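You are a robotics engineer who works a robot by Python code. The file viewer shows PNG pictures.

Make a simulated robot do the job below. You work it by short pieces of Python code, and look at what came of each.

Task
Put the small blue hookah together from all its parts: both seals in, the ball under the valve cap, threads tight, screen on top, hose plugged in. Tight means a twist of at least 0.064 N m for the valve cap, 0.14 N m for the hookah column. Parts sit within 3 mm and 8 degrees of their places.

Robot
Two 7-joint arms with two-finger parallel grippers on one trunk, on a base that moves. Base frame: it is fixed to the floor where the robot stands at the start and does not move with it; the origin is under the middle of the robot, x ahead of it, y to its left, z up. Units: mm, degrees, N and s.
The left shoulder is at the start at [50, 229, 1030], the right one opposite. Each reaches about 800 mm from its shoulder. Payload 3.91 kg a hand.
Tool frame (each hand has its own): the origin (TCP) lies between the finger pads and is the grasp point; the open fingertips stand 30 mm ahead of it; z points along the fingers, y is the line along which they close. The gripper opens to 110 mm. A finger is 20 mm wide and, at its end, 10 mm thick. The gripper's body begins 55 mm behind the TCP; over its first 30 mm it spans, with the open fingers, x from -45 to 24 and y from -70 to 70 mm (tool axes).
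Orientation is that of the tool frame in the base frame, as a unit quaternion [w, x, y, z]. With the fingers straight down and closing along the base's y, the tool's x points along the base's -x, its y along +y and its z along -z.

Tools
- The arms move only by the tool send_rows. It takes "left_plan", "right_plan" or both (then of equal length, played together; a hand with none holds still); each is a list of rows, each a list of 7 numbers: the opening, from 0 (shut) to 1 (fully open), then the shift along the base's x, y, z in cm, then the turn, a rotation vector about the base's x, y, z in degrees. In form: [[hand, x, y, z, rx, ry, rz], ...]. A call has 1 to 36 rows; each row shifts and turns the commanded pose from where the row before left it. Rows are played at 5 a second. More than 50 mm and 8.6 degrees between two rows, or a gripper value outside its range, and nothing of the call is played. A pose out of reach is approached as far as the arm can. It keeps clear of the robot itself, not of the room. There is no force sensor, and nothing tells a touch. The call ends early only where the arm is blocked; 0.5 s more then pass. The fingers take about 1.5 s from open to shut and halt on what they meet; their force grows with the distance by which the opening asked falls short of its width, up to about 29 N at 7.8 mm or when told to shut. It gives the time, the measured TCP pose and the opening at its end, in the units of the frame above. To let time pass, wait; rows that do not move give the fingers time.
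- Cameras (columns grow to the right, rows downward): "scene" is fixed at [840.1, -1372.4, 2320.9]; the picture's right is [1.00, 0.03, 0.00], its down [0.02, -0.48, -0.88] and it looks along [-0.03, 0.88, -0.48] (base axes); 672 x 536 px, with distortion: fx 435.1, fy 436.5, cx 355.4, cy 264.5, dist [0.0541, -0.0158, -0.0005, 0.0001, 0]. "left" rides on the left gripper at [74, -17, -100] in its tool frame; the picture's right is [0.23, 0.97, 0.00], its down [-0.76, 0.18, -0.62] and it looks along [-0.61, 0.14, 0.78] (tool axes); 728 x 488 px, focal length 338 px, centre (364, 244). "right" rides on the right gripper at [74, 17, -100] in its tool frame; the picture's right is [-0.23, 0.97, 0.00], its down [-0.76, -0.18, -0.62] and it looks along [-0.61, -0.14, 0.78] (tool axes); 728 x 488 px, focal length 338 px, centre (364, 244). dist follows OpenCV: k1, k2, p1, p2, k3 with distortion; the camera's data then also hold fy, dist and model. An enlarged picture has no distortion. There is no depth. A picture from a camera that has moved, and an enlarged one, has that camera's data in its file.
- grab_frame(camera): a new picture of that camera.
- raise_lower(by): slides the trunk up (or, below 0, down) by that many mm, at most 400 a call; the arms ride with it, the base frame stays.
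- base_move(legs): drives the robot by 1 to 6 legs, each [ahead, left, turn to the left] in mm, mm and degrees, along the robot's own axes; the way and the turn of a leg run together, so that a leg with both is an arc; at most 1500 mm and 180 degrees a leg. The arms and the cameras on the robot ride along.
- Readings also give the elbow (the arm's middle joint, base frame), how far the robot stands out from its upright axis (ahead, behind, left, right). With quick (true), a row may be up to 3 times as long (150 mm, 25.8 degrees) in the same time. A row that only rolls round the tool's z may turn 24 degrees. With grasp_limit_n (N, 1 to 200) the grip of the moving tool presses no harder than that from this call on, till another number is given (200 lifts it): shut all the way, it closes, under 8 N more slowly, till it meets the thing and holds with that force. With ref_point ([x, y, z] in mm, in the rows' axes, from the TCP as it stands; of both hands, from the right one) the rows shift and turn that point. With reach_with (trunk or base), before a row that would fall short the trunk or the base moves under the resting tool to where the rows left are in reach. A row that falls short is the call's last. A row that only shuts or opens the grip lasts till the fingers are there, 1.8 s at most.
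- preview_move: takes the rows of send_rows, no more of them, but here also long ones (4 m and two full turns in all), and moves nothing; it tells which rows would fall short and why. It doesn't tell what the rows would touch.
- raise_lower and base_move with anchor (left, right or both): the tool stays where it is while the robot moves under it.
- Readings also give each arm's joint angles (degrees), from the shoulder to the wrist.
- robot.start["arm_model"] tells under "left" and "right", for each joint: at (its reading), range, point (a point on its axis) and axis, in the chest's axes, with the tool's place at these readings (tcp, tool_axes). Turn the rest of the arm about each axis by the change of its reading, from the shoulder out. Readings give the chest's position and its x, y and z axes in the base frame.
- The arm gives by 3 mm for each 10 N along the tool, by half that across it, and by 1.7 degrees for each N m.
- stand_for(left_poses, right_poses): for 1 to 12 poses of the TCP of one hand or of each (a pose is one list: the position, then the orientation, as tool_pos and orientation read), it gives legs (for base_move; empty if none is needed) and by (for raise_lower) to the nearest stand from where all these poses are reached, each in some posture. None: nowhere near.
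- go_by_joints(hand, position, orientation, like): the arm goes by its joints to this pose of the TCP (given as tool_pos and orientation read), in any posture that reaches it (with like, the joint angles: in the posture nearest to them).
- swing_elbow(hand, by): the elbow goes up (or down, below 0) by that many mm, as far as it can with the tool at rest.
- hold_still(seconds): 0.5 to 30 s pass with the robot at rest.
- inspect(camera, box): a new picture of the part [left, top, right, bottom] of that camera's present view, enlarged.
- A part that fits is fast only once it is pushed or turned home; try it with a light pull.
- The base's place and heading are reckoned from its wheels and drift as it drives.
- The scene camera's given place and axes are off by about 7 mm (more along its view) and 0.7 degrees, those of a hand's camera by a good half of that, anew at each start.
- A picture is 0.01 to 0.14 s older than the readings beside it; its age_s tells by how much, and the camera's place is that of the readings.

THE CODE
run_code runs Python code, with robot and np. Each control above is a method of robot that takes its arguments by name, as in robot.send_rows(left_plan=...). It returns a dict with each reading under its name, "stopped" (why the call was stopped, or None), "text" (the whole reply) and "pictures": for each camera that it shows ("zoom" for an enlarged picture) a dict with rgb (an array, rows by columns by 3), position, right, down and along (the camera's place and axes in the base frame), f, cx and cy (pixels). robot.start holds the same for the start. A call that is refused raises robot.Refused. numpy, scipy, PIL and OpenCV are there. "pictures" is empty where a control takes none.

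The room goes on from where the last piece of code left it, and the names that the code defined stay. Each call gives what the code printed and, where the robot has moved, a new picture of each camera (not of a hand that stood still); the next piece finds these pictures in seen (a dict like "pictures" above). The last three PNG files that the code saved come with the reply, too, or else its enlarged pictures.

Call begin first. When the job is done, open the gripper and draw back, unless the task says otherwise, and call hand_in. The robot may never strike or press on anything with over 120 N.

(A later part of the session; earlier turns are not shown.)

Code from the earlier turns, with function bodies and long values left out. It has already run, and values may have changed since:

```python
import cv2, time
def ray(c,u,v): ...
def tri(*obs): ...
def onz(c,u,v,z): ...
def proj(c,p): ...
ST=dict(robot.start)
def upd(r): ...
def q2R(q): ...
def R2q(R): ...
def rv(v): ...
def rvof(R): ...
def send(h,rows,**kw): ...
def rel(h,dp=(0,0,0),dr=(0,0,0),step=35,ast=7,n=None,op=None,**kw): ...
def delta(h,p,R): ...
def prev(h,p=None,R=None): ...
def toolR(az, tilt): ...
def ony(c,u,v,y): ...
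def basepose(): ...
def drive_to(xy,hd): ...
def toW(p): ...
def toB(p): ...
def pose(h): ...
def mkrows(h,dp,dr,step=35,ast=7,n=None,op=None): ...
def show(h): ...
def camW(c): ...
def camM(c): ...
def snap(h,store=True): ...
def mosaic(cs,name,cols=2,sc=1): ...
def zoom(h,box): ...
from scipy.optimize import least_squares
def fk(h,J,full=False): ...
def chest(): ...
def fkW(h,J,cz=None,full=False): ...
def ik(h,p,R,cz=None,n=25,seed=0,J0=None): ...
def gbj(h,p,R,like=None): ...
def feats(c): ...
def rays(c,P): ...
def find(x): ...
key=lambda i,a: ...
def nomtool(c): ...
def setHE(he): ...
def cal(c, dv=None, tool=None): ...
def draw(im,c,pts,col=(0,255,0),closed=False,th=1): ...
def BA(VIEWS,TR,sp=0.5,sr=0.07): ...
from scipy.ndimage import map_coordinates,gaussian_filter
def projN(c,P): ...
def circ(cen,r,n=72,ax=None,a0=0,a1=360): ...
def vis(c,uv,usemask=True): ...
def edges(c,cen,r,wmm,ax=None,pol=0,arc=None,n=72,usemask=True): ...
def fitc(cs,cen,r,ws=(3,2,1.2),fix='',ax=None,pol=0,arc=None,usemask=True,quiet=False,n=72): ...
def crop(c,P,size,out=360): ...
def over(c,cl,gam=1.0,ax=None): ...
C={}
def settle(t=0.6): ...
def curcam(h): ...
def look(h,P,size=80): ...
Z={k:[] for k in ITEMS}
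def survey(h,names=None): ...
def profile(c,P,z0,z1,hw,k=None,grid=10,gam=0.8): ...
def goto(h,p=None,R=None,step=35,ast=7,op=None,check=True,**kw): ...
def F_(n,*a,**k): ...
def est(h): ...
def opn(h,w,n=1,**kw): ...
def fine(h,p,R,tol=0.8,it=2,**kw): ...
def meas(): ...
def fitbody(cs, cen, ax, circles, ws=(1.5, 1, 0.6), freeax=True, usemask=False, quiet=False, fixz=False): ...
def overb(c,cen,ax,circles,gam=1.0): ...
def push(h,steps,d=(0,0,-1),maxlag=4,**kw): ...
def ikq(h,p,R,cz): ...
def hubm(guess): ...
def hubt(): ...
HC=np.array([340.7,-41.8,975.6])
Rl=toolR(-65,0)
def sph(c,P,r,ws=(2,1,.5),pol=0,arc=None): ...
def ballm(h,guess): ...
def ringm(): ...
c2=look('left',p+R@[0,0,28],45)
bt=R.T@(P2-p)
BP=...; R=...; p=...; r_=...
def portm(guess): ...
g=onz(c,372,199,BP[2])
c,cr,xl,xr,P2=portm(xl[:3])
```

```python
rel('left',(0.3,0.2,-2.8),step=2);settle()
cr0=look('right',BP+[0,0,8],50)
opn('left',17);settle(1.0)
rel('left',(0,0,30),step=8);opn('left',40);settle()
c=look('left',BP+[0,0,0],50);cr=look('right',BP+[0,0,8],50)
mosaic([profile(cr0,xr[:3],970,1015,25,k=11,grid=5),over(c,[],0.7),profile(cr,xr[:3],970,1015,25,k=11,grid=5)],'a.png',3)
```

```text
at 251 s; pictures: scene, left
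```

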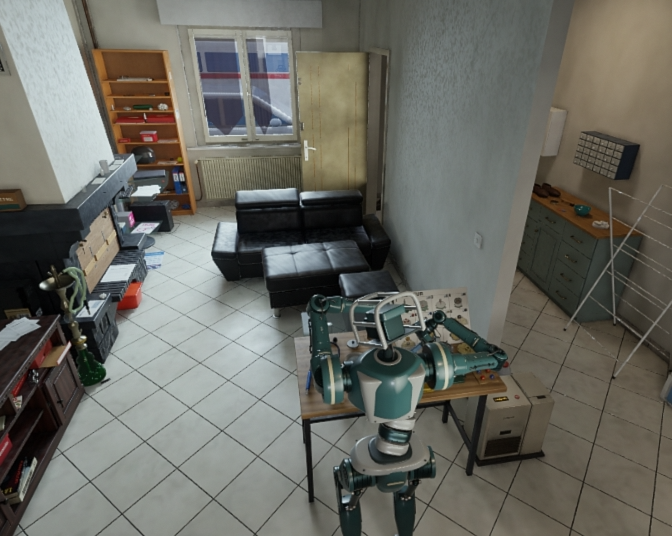

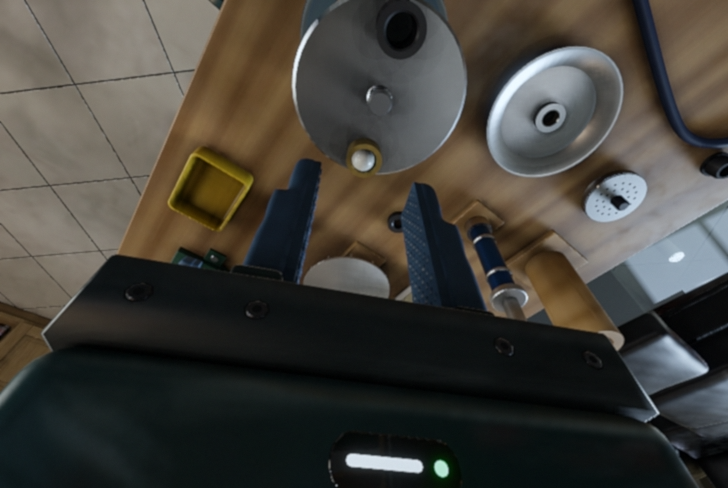

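View /workdir/runs/start0/a.png

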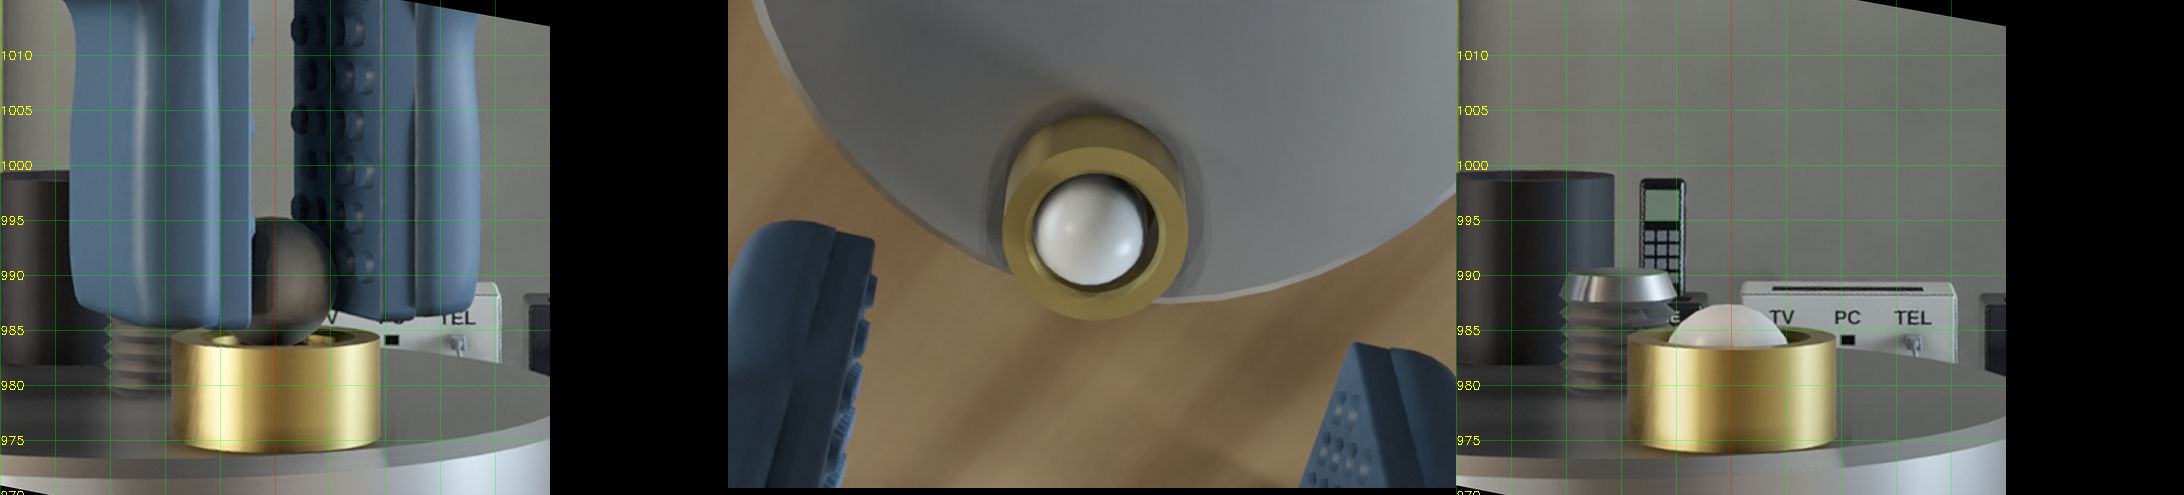

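```python
goto('left',[354,-70,1075],Rl,step=20)
goto('left',[296,182,1050],Rl);goto('left',[296.4,182.5,875],Rl,step=25);settle();show('left')
K0=np.array([296.4,182.5,817.5])
c=look('left',K0-[0,0,6],50);Z['cap'].append(c)
def holes(c,cen,rad=12):
    g=c['rgb'].astype(np.float32);b=gaussian_filter(g[...,2],1.0);H,W=b.shape
    m=np.zeros((H,W),np.uint8);cv2.fillPoly(m,[projN(c,circ(cen,rad*0.8,36)).astype(np.int32)],1)
    bg=cv2.morphologyEx(b,cv2.MORPH_CLOSE,cv2.getStructuringElement(cv2.MORPH_ELLIPSE,(45,45)))
    k=((b<0.65*bg)&(m>0)).astype(np.uint8);n,l,st,ce=cv2.connectedComponentsWithStats(k)
    return np.array([ce[i] for i in range(1,n) if st[i,4]>40])
obs=[]
for z in Z['cap']:
    hs=holes(z,K0);P=np.array([onz(z,u,v,K0[2]) for u,v in hs]);print(len(hs),P.mean(0),np.linalg.norm(P-P.mean(0),axis=1));obs.append((z,*proj(z,P.mean(0))))
print(tri(*obs))
mosaic([c,profile(c,K0,780,840,25,k=8,grid=5)],'a.png',2)
```

```text
left [294.06 181.05 873.3 ] z [0.0, 0.0, -1.0] y [0.905, 0.426, 0.0] w 39.7 J [101.5, 49.9, -124.3, 135.9, 76.4, -67.2, 21.5] elb [ 256.  453. 1185.] chest z 1152.8
6 [296.72 182.96 817.5 ] [6.04 6.05 6.05 6.05 6.05 6.05]
6 [296.8  181.33 817.5 ] [6.06 6.06 6.05 6.06 6.07 6.06]
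(array([296.24, 182.34, 820.  ]), [0.23, 0.23])
at 257 s; pictures: scene, left, a.png
```

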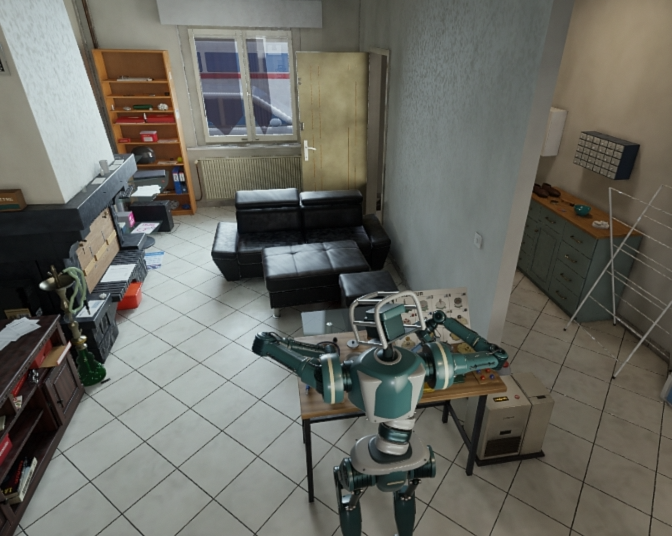

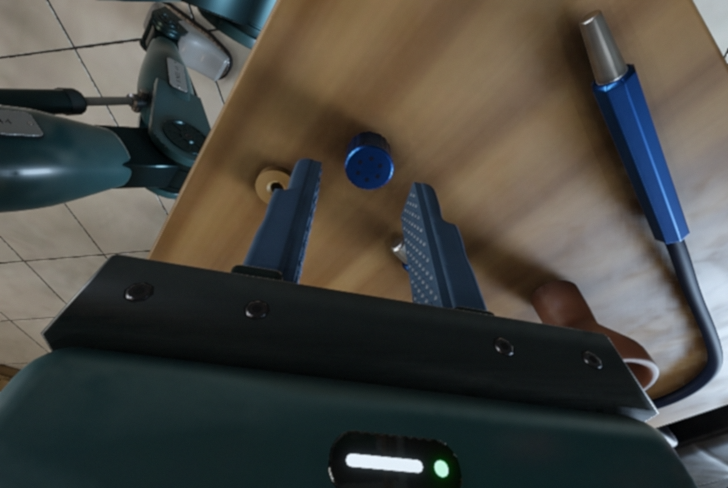

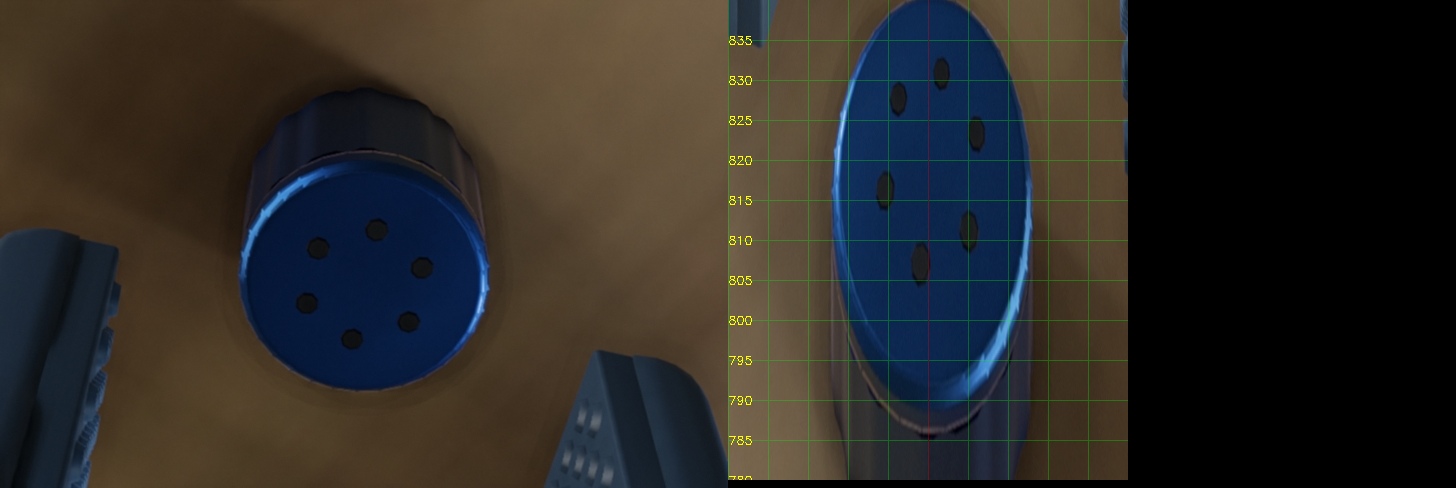

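```python
def capm(guess,h='left',quiet=False,size=50):
    p,R=est(h);guess=np.array(guess,float);c=look(h,guess-[0,0,4],size);hs=holes(c,guess)
    P=np.array([onz(c,u,v,guess[2]) for u,v in hs]);m=P.mean(0) if len(P)==6 else guess
    a=np.degrees(np.arctan2(P[:,1]-m[1],P[:,0]-m[0]));a0=np.degrees(np.angle(np.exp(6j*np.radians(a)).sum()))/6;k=np.round((a-a0)/60)
    def f(y):
        an=np.radians(y[3]+60*k);Q=np.c_[6*np.cos(an),6*np.sin(an),0*an]@rv([y[4],y[5],0]).T+y[:3]
        return (projN(c,Q)-hs).ravel()
    s=least_squares(f,np.r_[m,a0,0,0]);y=s.x
    if not quiet: print('holes',len(hs),'cap',y[:3],'yaw %.1f'%(y[3]%60),'tilt',y[4:],'res %.2f'%np.abs(s.fun).max(),'in tool',R.T@(y[:3]-p),'tcp',p,'az %.1f'%np.degrees(np.arctan2(-R[1,0],-R[0,0])),'w',ST[h+'_grip_width'])
    return c,y,p,R
c,y,p,R=capm([296.3,182.3,819.3])
rel('left',y[:3]+[0,0,32]-p,step=8,op=36/110);settle();c,y,p,R=capm(y[:3])
rel('left',y[:3]+[0,0,22.3]-p,step=4);settle();c,y,p,R=capm(y[:3])
d=y[:3]-p;d[2]=0
if np.linalg.norm(d)>0.5: rel('left',d);settle();c,y,p,R=capm(y[:3])
opn('left',0,grasp_limit_n=12);settle(1.2);c,y,p,R=capm(y[:3])
rel('left',(0,0,20),step=5);settle();c,y,p,R=capm(y[:3]+[0,0,20]);kt=R.T@(y[:3]-p)
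mosaic([c],'a.png',1)
```

```text
holes 6 cap [296.3  181.91 819.07] yaw 57.1 tilt [ 0.1  -0.24] res 0.07 in tool [-0.19  2.54 53.84] tcp [293.93 181.   872.9 ] az -64.8 w 39.7
holes 6 cap [295.95 182.17 820.37] yaw 56.9 tilt [-0.06  0.03] res 0.11 in tool [-0.35 -1.51 30.86] tcp [297.16 182.83 851.24] az -64.9 w 35.7
holes 6 cap [296.08 182.09 819.37] yaw 56.8 tilt [0.05 0.17] res 0.08 in tool [ 0.39 -0.38 21.94] tcp [296.59 181.71 841.31] az -64.9 w 35.7
holes 6 cap [296.1  183.1  819.55] yaw 56.8 tilt [0.08 0.11] res 0.04 in tool [-0.26  0.41 21.99] tcp [295.6  182.98 841.54] az -64.9 w 35.7
holes 6 cap [295.47 182.83 819.61] yaw 56.9 tilt [0.21 0.04] res 0.06 in tool [-0.24 -0.28 21.87] tcp [295.6  182.98 841.49] az -64.9 w 24.3
holes 6 cap [294.69 183.05 839.95] yaw 57.0 tilt [ 0.36 -0.02] res 0.04 in tool [-0.26 -0.28 21.91] tcp [294.82 183.2  861.86] az -64.9 w 24.3
at 265 s; pictures: scene, left, a.png
```

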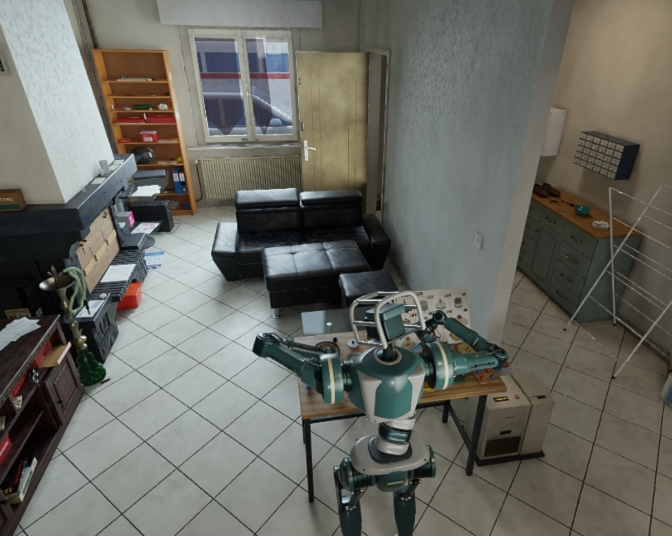

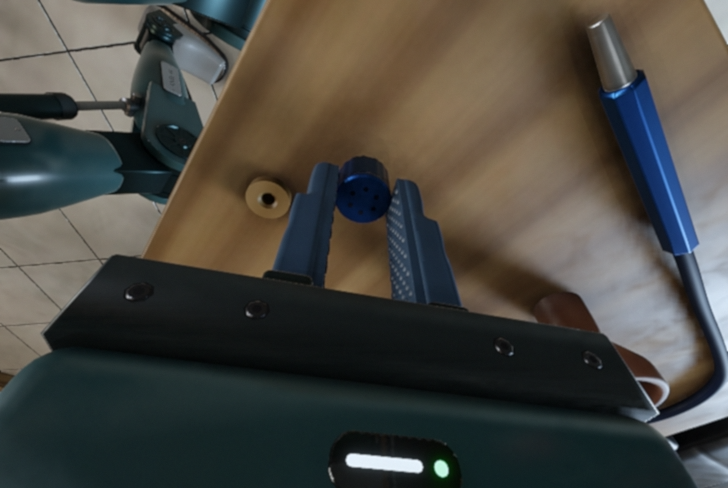

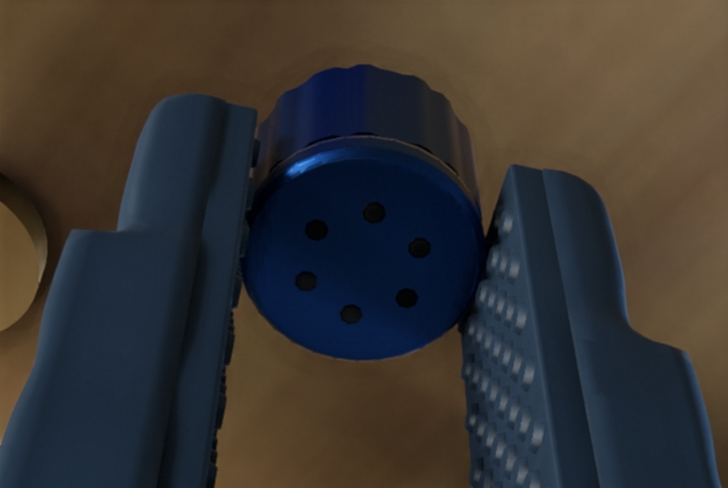

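```python
BP=np.array([353.7,-70.5,984.5])
goto('left',[300,150,1075],Rl,step=25)
goto('left',[BP[0],BP[1],1070],Rl,step=25)
Rk=toolR(60,0)
goto('left',[BP[0],BP[1],1065],Rk,ast=8);settle();show('left')
p,R=est('left');rel('left',BP+[0,0,52]-p,rvof(Rk@R.T),step=6);settle();show('left')
c,y,p,R=capm(p+R@kt)
cl=look('left',BP+[0,0,8],60);cr=look('right',BP+[0,0,10],55)
xl=fitc([cl],BP-[0,0,9],9.5,fix='zr',usemask=False,ws=(1.5,.8,.4),arc=(0.3,1.1),n=144);xr=fitc([cr],[353.44,-70.93,BP[2]],9.5,fix='zr',ws=(.8,.4))
mosaic([over(cl,[xl],0.7),profile(cr,xr[:3],970,1020,25,k=10,grid=5)],'a.png',2)
```

```text
left [ 353.48  -68.84 1065.  ] z [0.002, 0.006, -1.0] y [-0.866, 0.5, 0.001] w 24.3 J [135.8, -2.3, -116.9, 95.8, 137.9, -66.0, 135.6] elb [ 267.  198. 1366.] chest z 1148.3
left [ 353.98  -70.28 1035.9 ] z [0.001, -0.003, -1.0] y [-0.866, 0.5, -0.002] w 24.3 J [133.3, -3.4, -118.6, 97.2, 135.5, -62.0, 137.0] elb [ 275.  190. 1353.] chest z 1148.3
holes 1 cap [ 353.6   -69.58 1042.48] yaw 58.3 tilt [-0.04  0.03] res 0.00 in tool [-1.51  1.15 -5.82] tcp [ 353.85  -71.48 1036.67] az 60.0 w 24.3
fit [353.88 -71.02 975.5    9.5 ] n 58 views 1 med 0.01
fit [354.02 -75.93 984.5    9.5 ] n 67 views 1 med 0.09
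at 276 s; pictures: scene, left, a.png
```

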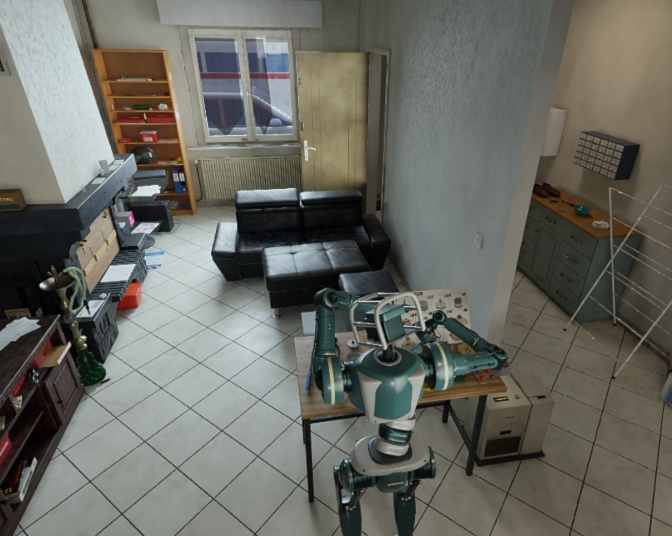

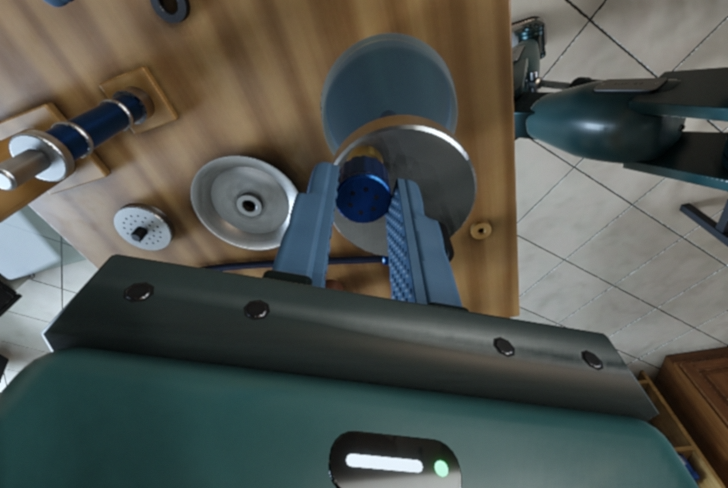

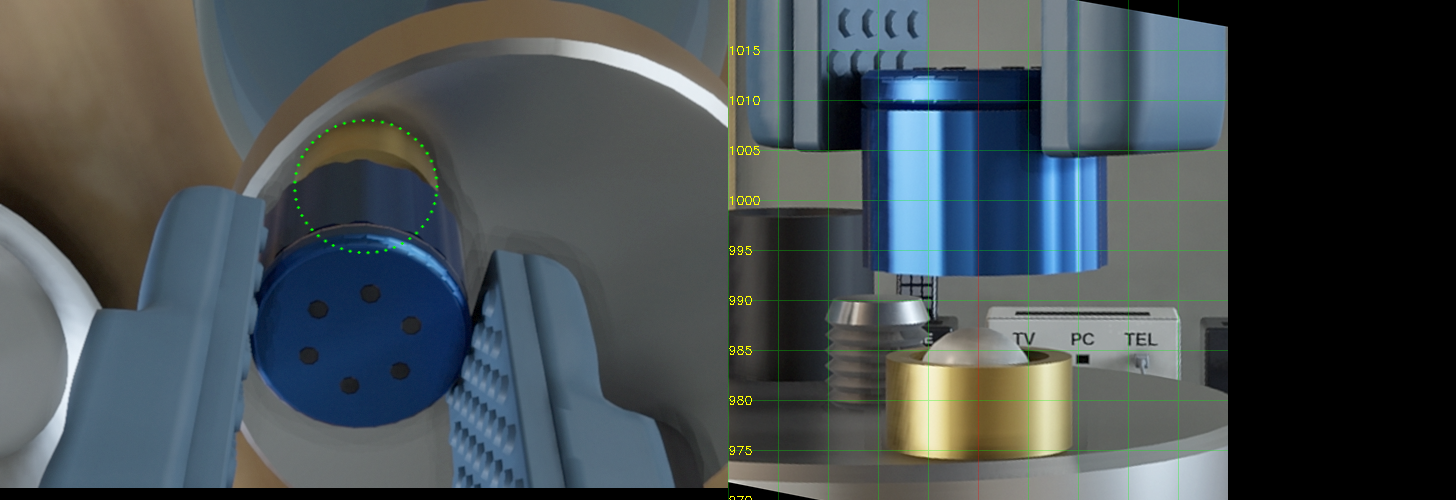

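```python
def holes(c,cen,rad=12):
    g=c['rgb'].astype(np.float32);b=gaussian_filter(g[...,2]-g[...,0],1.2);H,W=b.shape
    m=np.zeros((H,W),np.uint8);cv2.fillPoly(m,[projN(c,circ(cen,rad*0.8,36)).astype(np.int32)],1)
    bg=cv2.morphologyEx(b,cv2.MORPH_CLOSE,cv2.getStructuringElement(cv2.MORPH_ELLIPSE,(45,45)))
    k=((b<0.55*bg)&(m>0)).astype(np.uint8);n,l,st,ce=cv2.connectedComponentsWithStats(k)
    return np.array([ce[i] for i in range(1,n) if st[i,4]>60])
rel('left',(-0.45,0.35,-6),step=3);settle();p,R=est('left');c,y,p,R=capm(p+R@kt)
cr0=look('right',BP+[0,0,10],55)
push('left',[2,2,2,2,2,2],maxlag=1.6)
p,R=est('left');c,y,p,R=capm(p+R@kt);cr=look('right',BP+[0,0,10],55)
PR_=np.array([353.44,-70.93,984.5])
mosaic([profile(cr0,PR_,970,1020,25,k=10,grid=5),profile(cr,PR_,970,1020,25,k=10,grid=5)],'a.png',2)
```

```text
holes 6 cap [ 353.28  -70.47 1007.34] yaw 1.9 tilt [ 0.37 -0.59] res 0.14 in tool [-0.44 -0.22 22.22] tcp [ 352.82  -70.69 1029.56] az 60.0 w 24.3
cmd 2.0 lag -0.3 [ 351.87  -70.93 1027.27] [-0.04  0.05  0.08] 24.3
cmd 4.0 lag -0.2 [ 352.59  -70.32 1025.38] [-0.03  0.03  0.05] 24.3
cmd 6.0 lag -0.3 [ 353.89  -70.29 1023.21] [-0.15 -0.02  0.06] 24.3
cmd 8.0 lag -0.4 [ 353.46  -70.94 1021.11] [-0.05  0.07  0.04] 24.3
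cmd 10.0 lag 1.1 [ 353.58  -71.19 1020.65] [-0.07  0.06  0.02] 24.3
cmd 12.0 lag 3.0 [ 353.06  -70.72 1020.53] [-0.21 -0.05 -0.02] 24.3
holes 6 cap [353.57 -70.66 998.47] yaw 2.1 tilt [-0.04  0.03] res 0.08 in tool [-0.38 -0.29 22.07] tcp [ 353.06  -70.72 1020.53] az 60.0 w 24.3
at 281 s; pictures: scene, left, a.png
```

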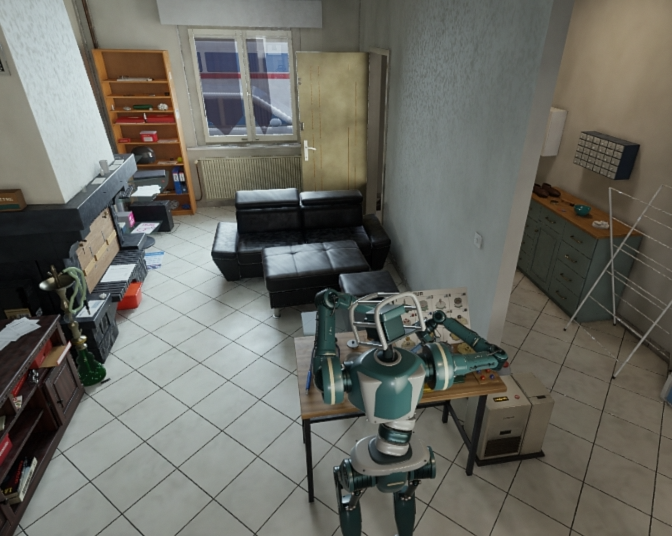

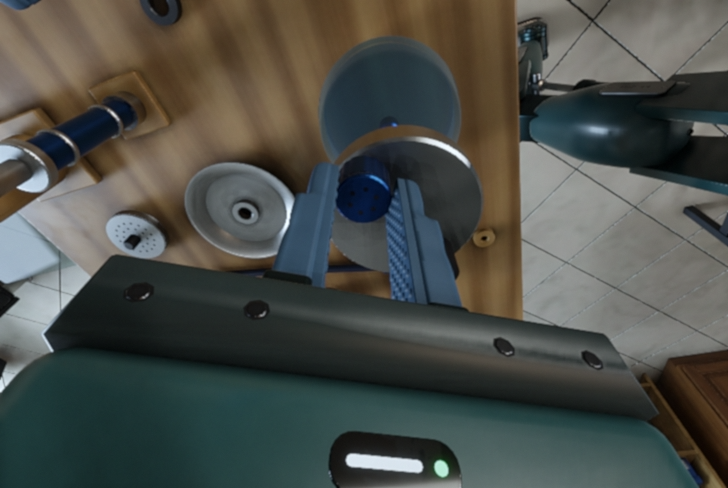

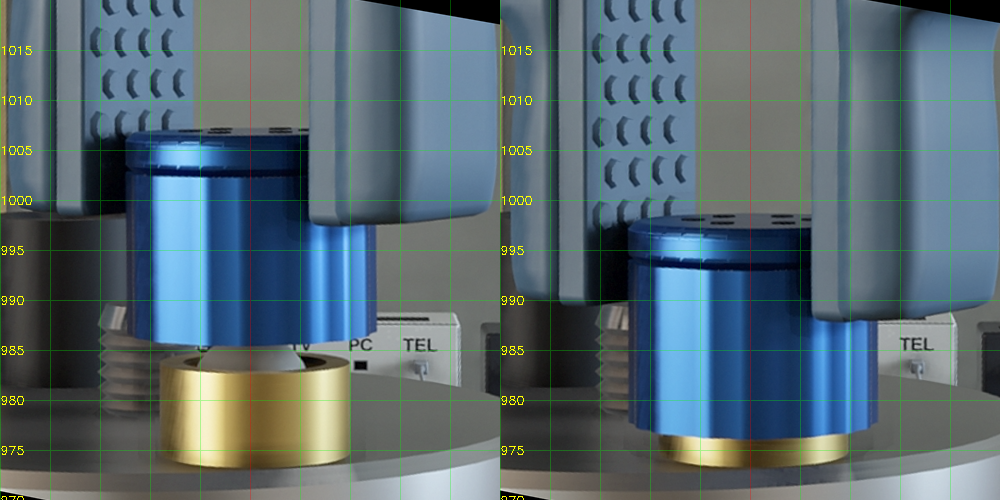

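```python
def hubshift(ref,cur,P,size=14):
    # picture shift (mm) of a patch round P between two views of the resting camera
    a=crop(ref,P,size*2,120)['rgb'];b=crop(cur,P,size*2,120)['rgb']
    m=cv2.matchTemplate(b,a[25:95,25:95],cv2.TM_CCOEFF_NORMED);k=np.unravel_index(m.argmax(),m.shape);return (np.array(k[::-1])-25)*size*2/120,round(float(m.max()),2)
ref=look('right',HC,120)
def turn(h,ang,ast=7.5,dz=0,**kw): return rel(h,(0,0,dz),(0,0,ang),ast=ast,**kw)
tot=0
for k in range(6):
    turn('left',-30);settle();tot+=30;p,R=est('left');print(tot,end=' ');c,y,p,R=capm(p+R@kt)
cr=look('right',BP+[0,0,10],55);cur=look('right',HC,120)
mosaic([profile(cr,PR_,970,1020,25,k=9.5,grid=5),c,ref,cur],'a.png',2)
```

```text
30 holes 6 cap [353.68 -70.38 998.69] yaw 33.3 tilt [0.43 0.11] res 0.08 in tool [-0.28 -0.28 21.67] tcp [ 353.34  -70.2  1020.36] az 30.1 w 24.3
60 holes 6 cap [353.25 -70.3  997.84] yaw 3.4 tilt [ 0.45 -0.08] res 0.07 in tool [-0.31 -0.29 21.54] tcp [ 352.88  -70.04 1019.38] az 0.1 w 24.3
90 holes 6 cap [352.9  -70.92 998.13] yaw 33.4 tilt [-0.19 -0.04] res 0.15 in tool [-0.18 -0.3  21.32] tcp [ 352.88  -70.55 1019.45] az -29.8 w 24.3
120 holes 6 cap [353.03 -69.69 998.11] yaw 3.4 tilt [0.11 0.02] res 0.13 in tool [-0.24 -0.29 21.38] tcp [ 353.13  -69.3  1019.5 ] az -60.0 w 24.3
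150 holes 6 cap [353.21 -70.38 997.83] yaw 33.8 tilt [0.09 0.13] res 0.08 in tool [-0.24 -0.27 21.33] tcp [ 353.41  -70.21 1019.16] az -89.6 w 24.3
180 holes 6 cap [353.27 -69.58 998.25] yaw 4.0 tilt [-0.14  0.03] res 0.12 in tool [-0.3  -0.28 21.36] tcp [ 353.59  -69.53 1019.61] az -119.7 w 24.3
at 291 s; pictures: scene, left, a.png
```

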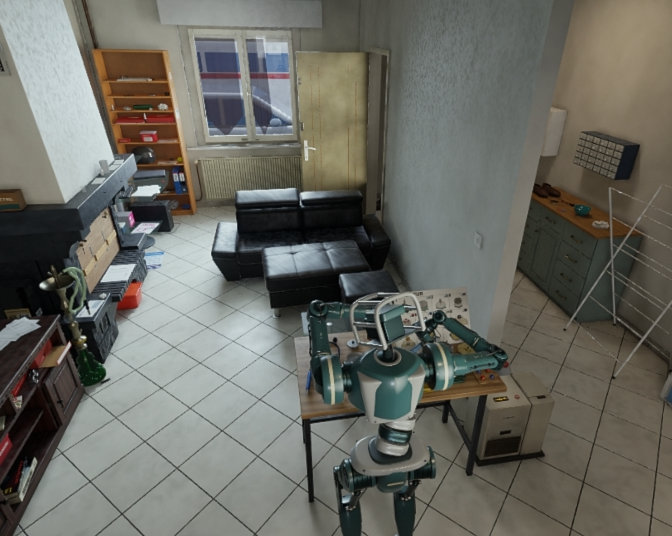

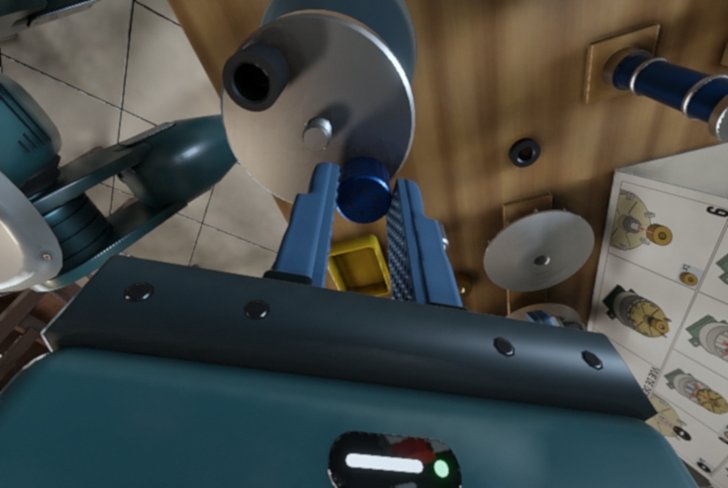

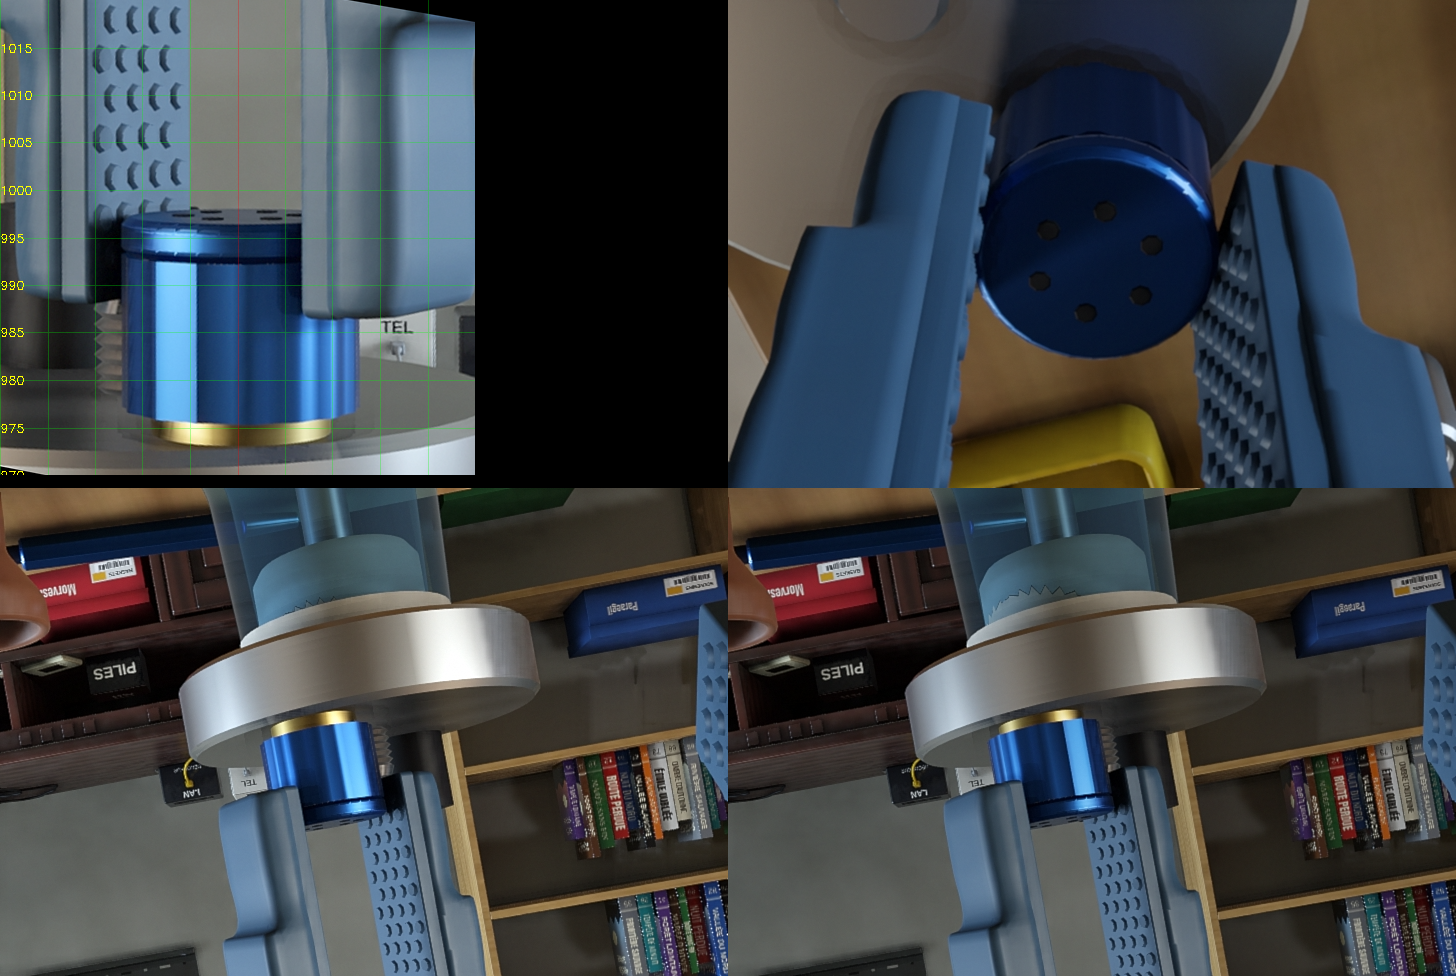

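```python
def gap(cr):
    im=profile(cr,PR_,970,1020,25,k=20,grid=1000,gam=1).astype(int)[:,440:520].mean(1)
    b=im[:,0]-im[:,2];z=1020-np.arange(len(b))/20
    k=(z<984)&(z>972);i=np.where(k&(b>15))[0];return round(z[i[0]],2),round(z[i[-1]],2)
print(gap(cr))
for k in range(4):
    turn('left',-28);settle();tot+=28;p,R=est('left');print(tot,end=' ');c,y,p,R=capm(p+R@kt);cr=look('right',BP+[0,0,10],55);print(gap(cr),ST['left_joint angles'][6])
cur=look('right',HC,120)
mosaic([profile(cr,PR_,970,1020,25,k=9.5,grid=5),cur],'a.png',2)
```

```text
(np.float64(975.3), np.float64(972.9))
208 holes 6 cap [353.89 -70.44 997.73] yaw 36.0 tilt [-0.15  0.01] res 0.13 in tool [-0.33 -0.24 21.37] tcp [ 354.15  -70.45 1019.11] az -147.7 w 24.3
(np.float64(975.25), np.float64(972.9)) -55.6
236 holes 6 cap [352.83 -69.98 997.78] yaw 7.9 tilt [-0.1   0.06] res 0.10 in tool [-0.23 -0.25 21.3 ] tcp [ 352.92  -70.25 1019.08] az -176.1 w 24.3
(np.float64(975.2), np.float64(973.0)) -83.1
264 holes 6 cap [353.49 -70.15 997.39] yaw 39.9 tilt [0.08 0.16] res 0.13 in tool [-0.2  -0.25 21.33] tcp [ 353.37  -70.44 1018.71] az 155.9 w 24.3
(np.float64(975.2), np.float64(973.1)) -110.7
292 holes 6 cap [352.83 -70.62 998.65] yaw 12.2 tilt [-0.04  0.16] res 0.10 in tool [-0.13 -0.29 21.17] tcp [ 352.63  -70.87 1019.81] az 128.1 w 24.3
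(np.float64(975.0), np.float64(973.0)) -138.3
at 299 s; pictures: scene, left, a.png
```

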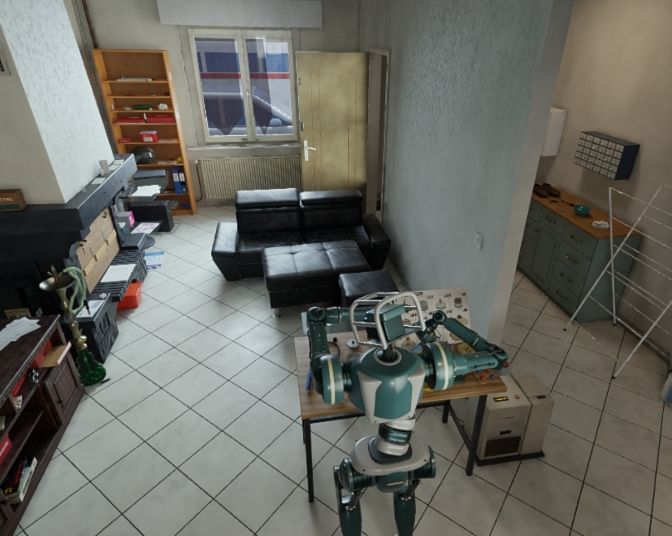

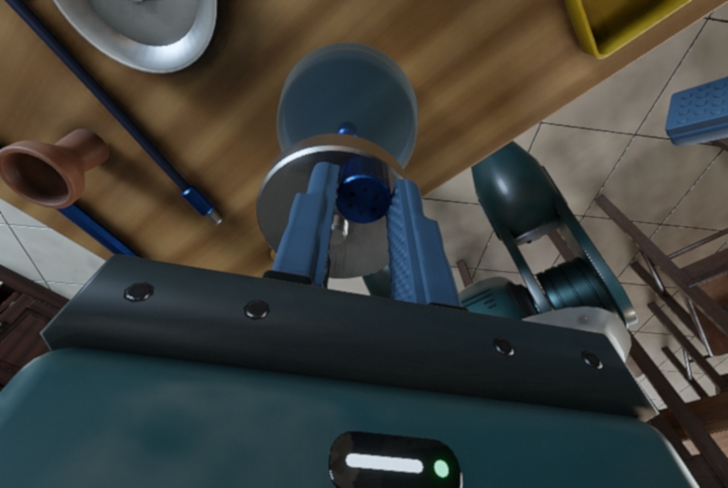

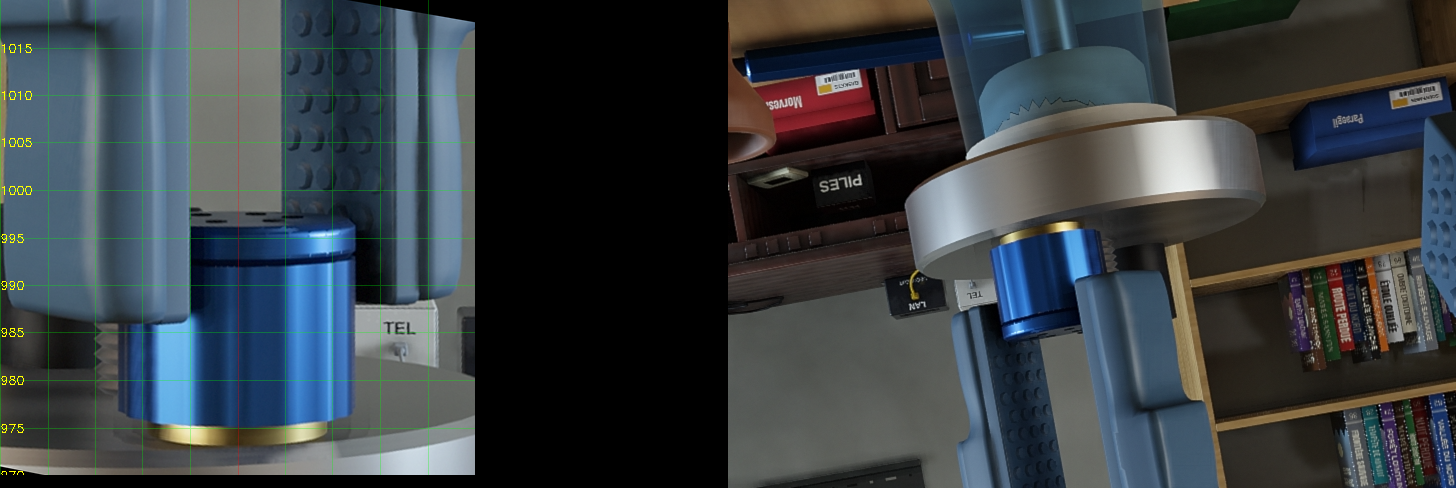

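```python
rel('left',(0,0,1));opn('left',35);settle(0.8)
rel('left',(0,0,35),step=8)
turn('left',292-45,ast=8);settle();show('left')
c=look('left',HC,120);F_('hub_top',[c],HC,41.5,fix='zr',usemask=False,ws=(1.5,1,.5))
Rho=toolR(95,86);HD=np.r_[C['hub_top'][:2],966.3]
Pho=HD-22*Rho[:,2]
goto('right',Pho-110*Rho[:,2]+[0,0,5],Rho,step=20);settle();show('right')
cr=look('right',HD,130)
mosaic([over(c,[C['hub_top']]),over(cr,[np.r_[HD[:2],958.5,43],np.r_[HD[:2],974,43]])],'a.png',2)
```

```text
left [ 352.81  -70.02 1053.7 ] z [-0.004, -0.002, -1.0] y [-0.26, 0.966, -0.0] w 35.6 J [132.1, -1.4, -114.9, 96.5, 133.6, -66.4, 93.5] elb [ 284.  202. 1352.] chest z 1149.7
hub_top fit [340.73 -41.54 975.6   41.5 ] n 52 views 1 med 0.07
right [ 353.22 -172.13  980.7 ] z [-0.085, 0.993, -0.076] y [-0.996, -0.086, -0.003] w 110.1 J [14.7, 63.0, -28.4, 111.1, 147.1, -63.3, -89.0] elb [ 104. -502. 1012.] chest z 1149.7
at 311 s; pictures: scene, right, left, a.png
```

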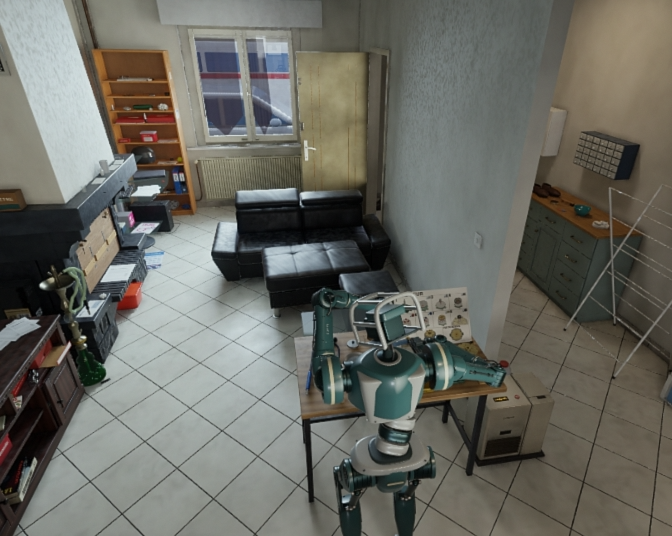

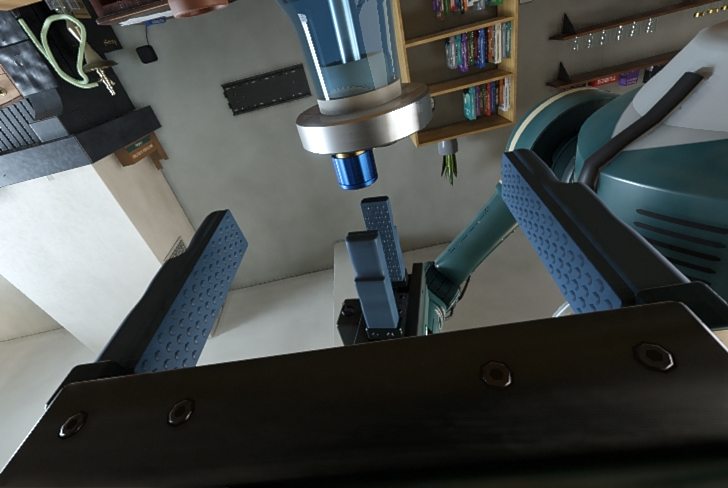

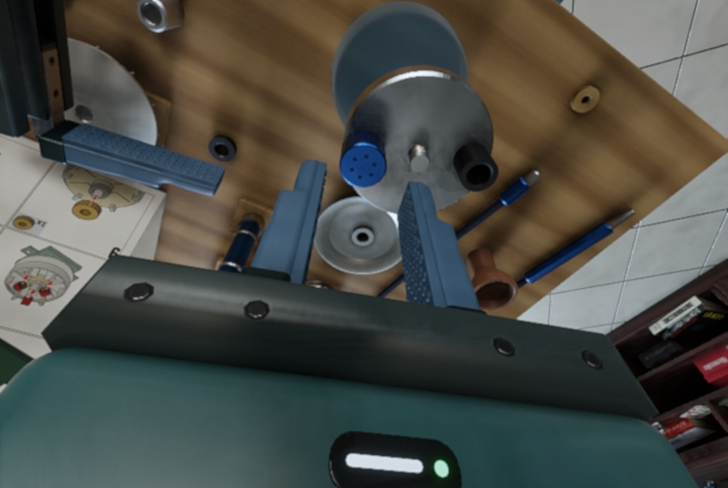

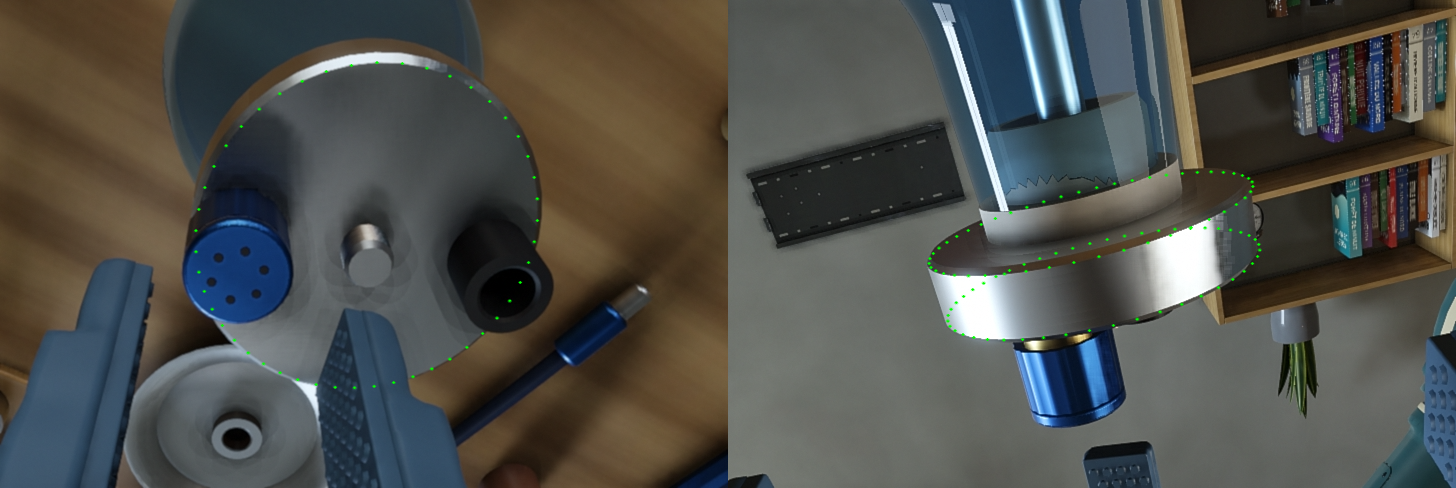

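```python
UNDER=[(-16.3,43,0,None),(-1.6,43,0,(0.3,1.1))]
def underm(h,quiet=False):
    p,R=est(h);c=look(h,HD,130)
    cen,ax=fitbody([c],np.r_[HD[:2],975.3],[0,0,1],UNDER,ws=(2,1,.6),freeax=False,quiet=True)
    d=cen-[0,0,9]-p
    if not quiet: print('hub',cen,'in tool',R.T@d,'tcp',p,'w',ST[h+'_grip_width'])
    return c,cen,ax,p,R,d
p,R=est('right');rel('right',Pho-25*Rho[:,2]-p,rvof(Rho@R.T),step=15);settle()
c,cen,ax,p,R,d=underm('right')
rel('right',d-22*R[:,2],step=8,op=97/110);settle()
c,cen,ax,p,R,d=underm('right')
mosaic([overb(c,cen,ax,UNDER),look('left',HC,150)],'a.png',2)
```

```text
hub [340.85 -42.62 974.24] in tool [ 0.67 -1.55 46.18] tcp [343.27 -88.61 968.98] w 110.1
hub [341.29 -42.17 974.26] in tool [ 0.28 -0.47 21.56] tcp [342.69 -63.63 966.97] w 96.8
at 315 s; pictures: scene, right, a.png
```

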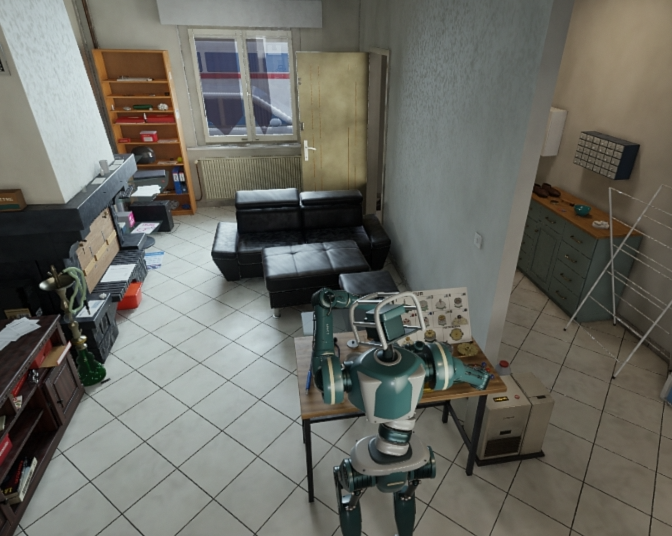

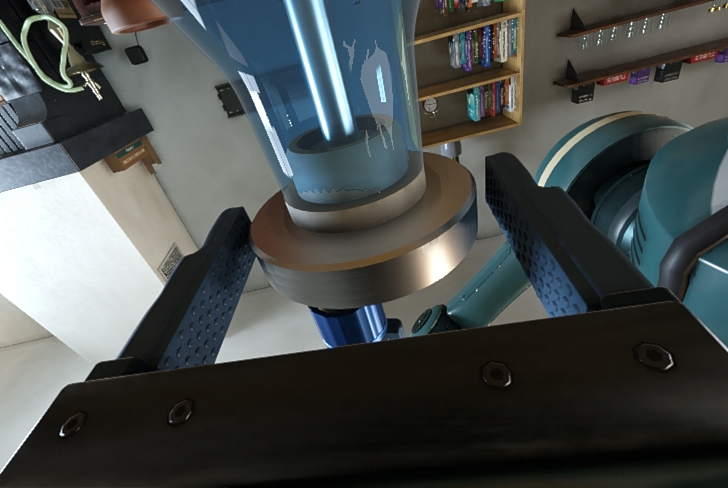

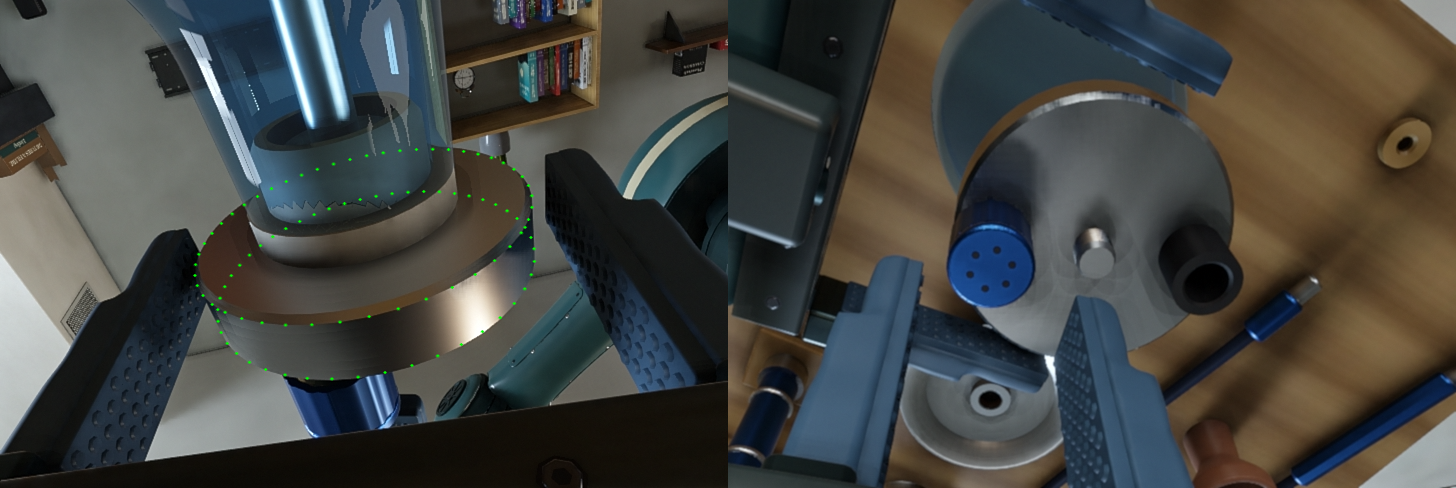

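```python
rel('right',R[:,1]*(d@R[:,1]));opn('right',0,grasp_limit_n=25);settle(1.2)
c,cen,ax,p,R,d=underm('right')
Rk=toolR(75,0)
p,R=est('left');goto('left',[353.5,-70.3,1040],Rk,ast=8);settle();show('left')
c,y,p,R=capm([353.5,-70.3,997.4])
rel('left',y[:3]+[0,0,29]-p,rvof(Rk@R.T),step=5);settle();c,y,p,R=capm(y[:3])
rel('left',y[:3]+[0,0,22.5]-p,step=3);settle();c,y,p,R=capm(y[:3])
mosaic([c],'a.png',1)
```

```text
hub [341.55 -41.32 975.49] in tool [ 0.35 -0.09 20.11] tcp [343.2  -61.3  968.18] w 85.1
left [ 353.78  -70.24 1041.9 ] z [0.003, 0.003, -1.0] y [-0.966, 0.257, -0.002] w 35.6 J [136.6, -4.9, -121.2, 97.1, 140.1, -60.4, 149.1] elb [ 267.  181. 1367.] chest z 1150.4
holes 6 cap [353.41 -71.14 997.82] yaw 12.0 tilt [ 0.02 -0.02] res 0.05 in tool [ 0.77 -0.04 43.18] tcp [ 353.43  -70.5  1041.  ] az 75.1 w 35.6
holes 6 cap [353.86 -70.6  998.33] yaw 11.9 tilt [ 0.08 -0.17] res 0.09 in tool [ 0.35  0.17 29.16] tcp [ 354.03  -70.41 1027.5 ] az 75.0 w 35.6
holes 6 cap [352.89 -70.61 998.05] yaw 11.9 tilt [ 0.12 -0.03] res 0.05 in tool [ 0.17  0.2  22.18] tcp [ 353.05  -70.56 1020.23] az 75.0 w 35.6
at 324 s; pictures: scene, right, left, a.png
```

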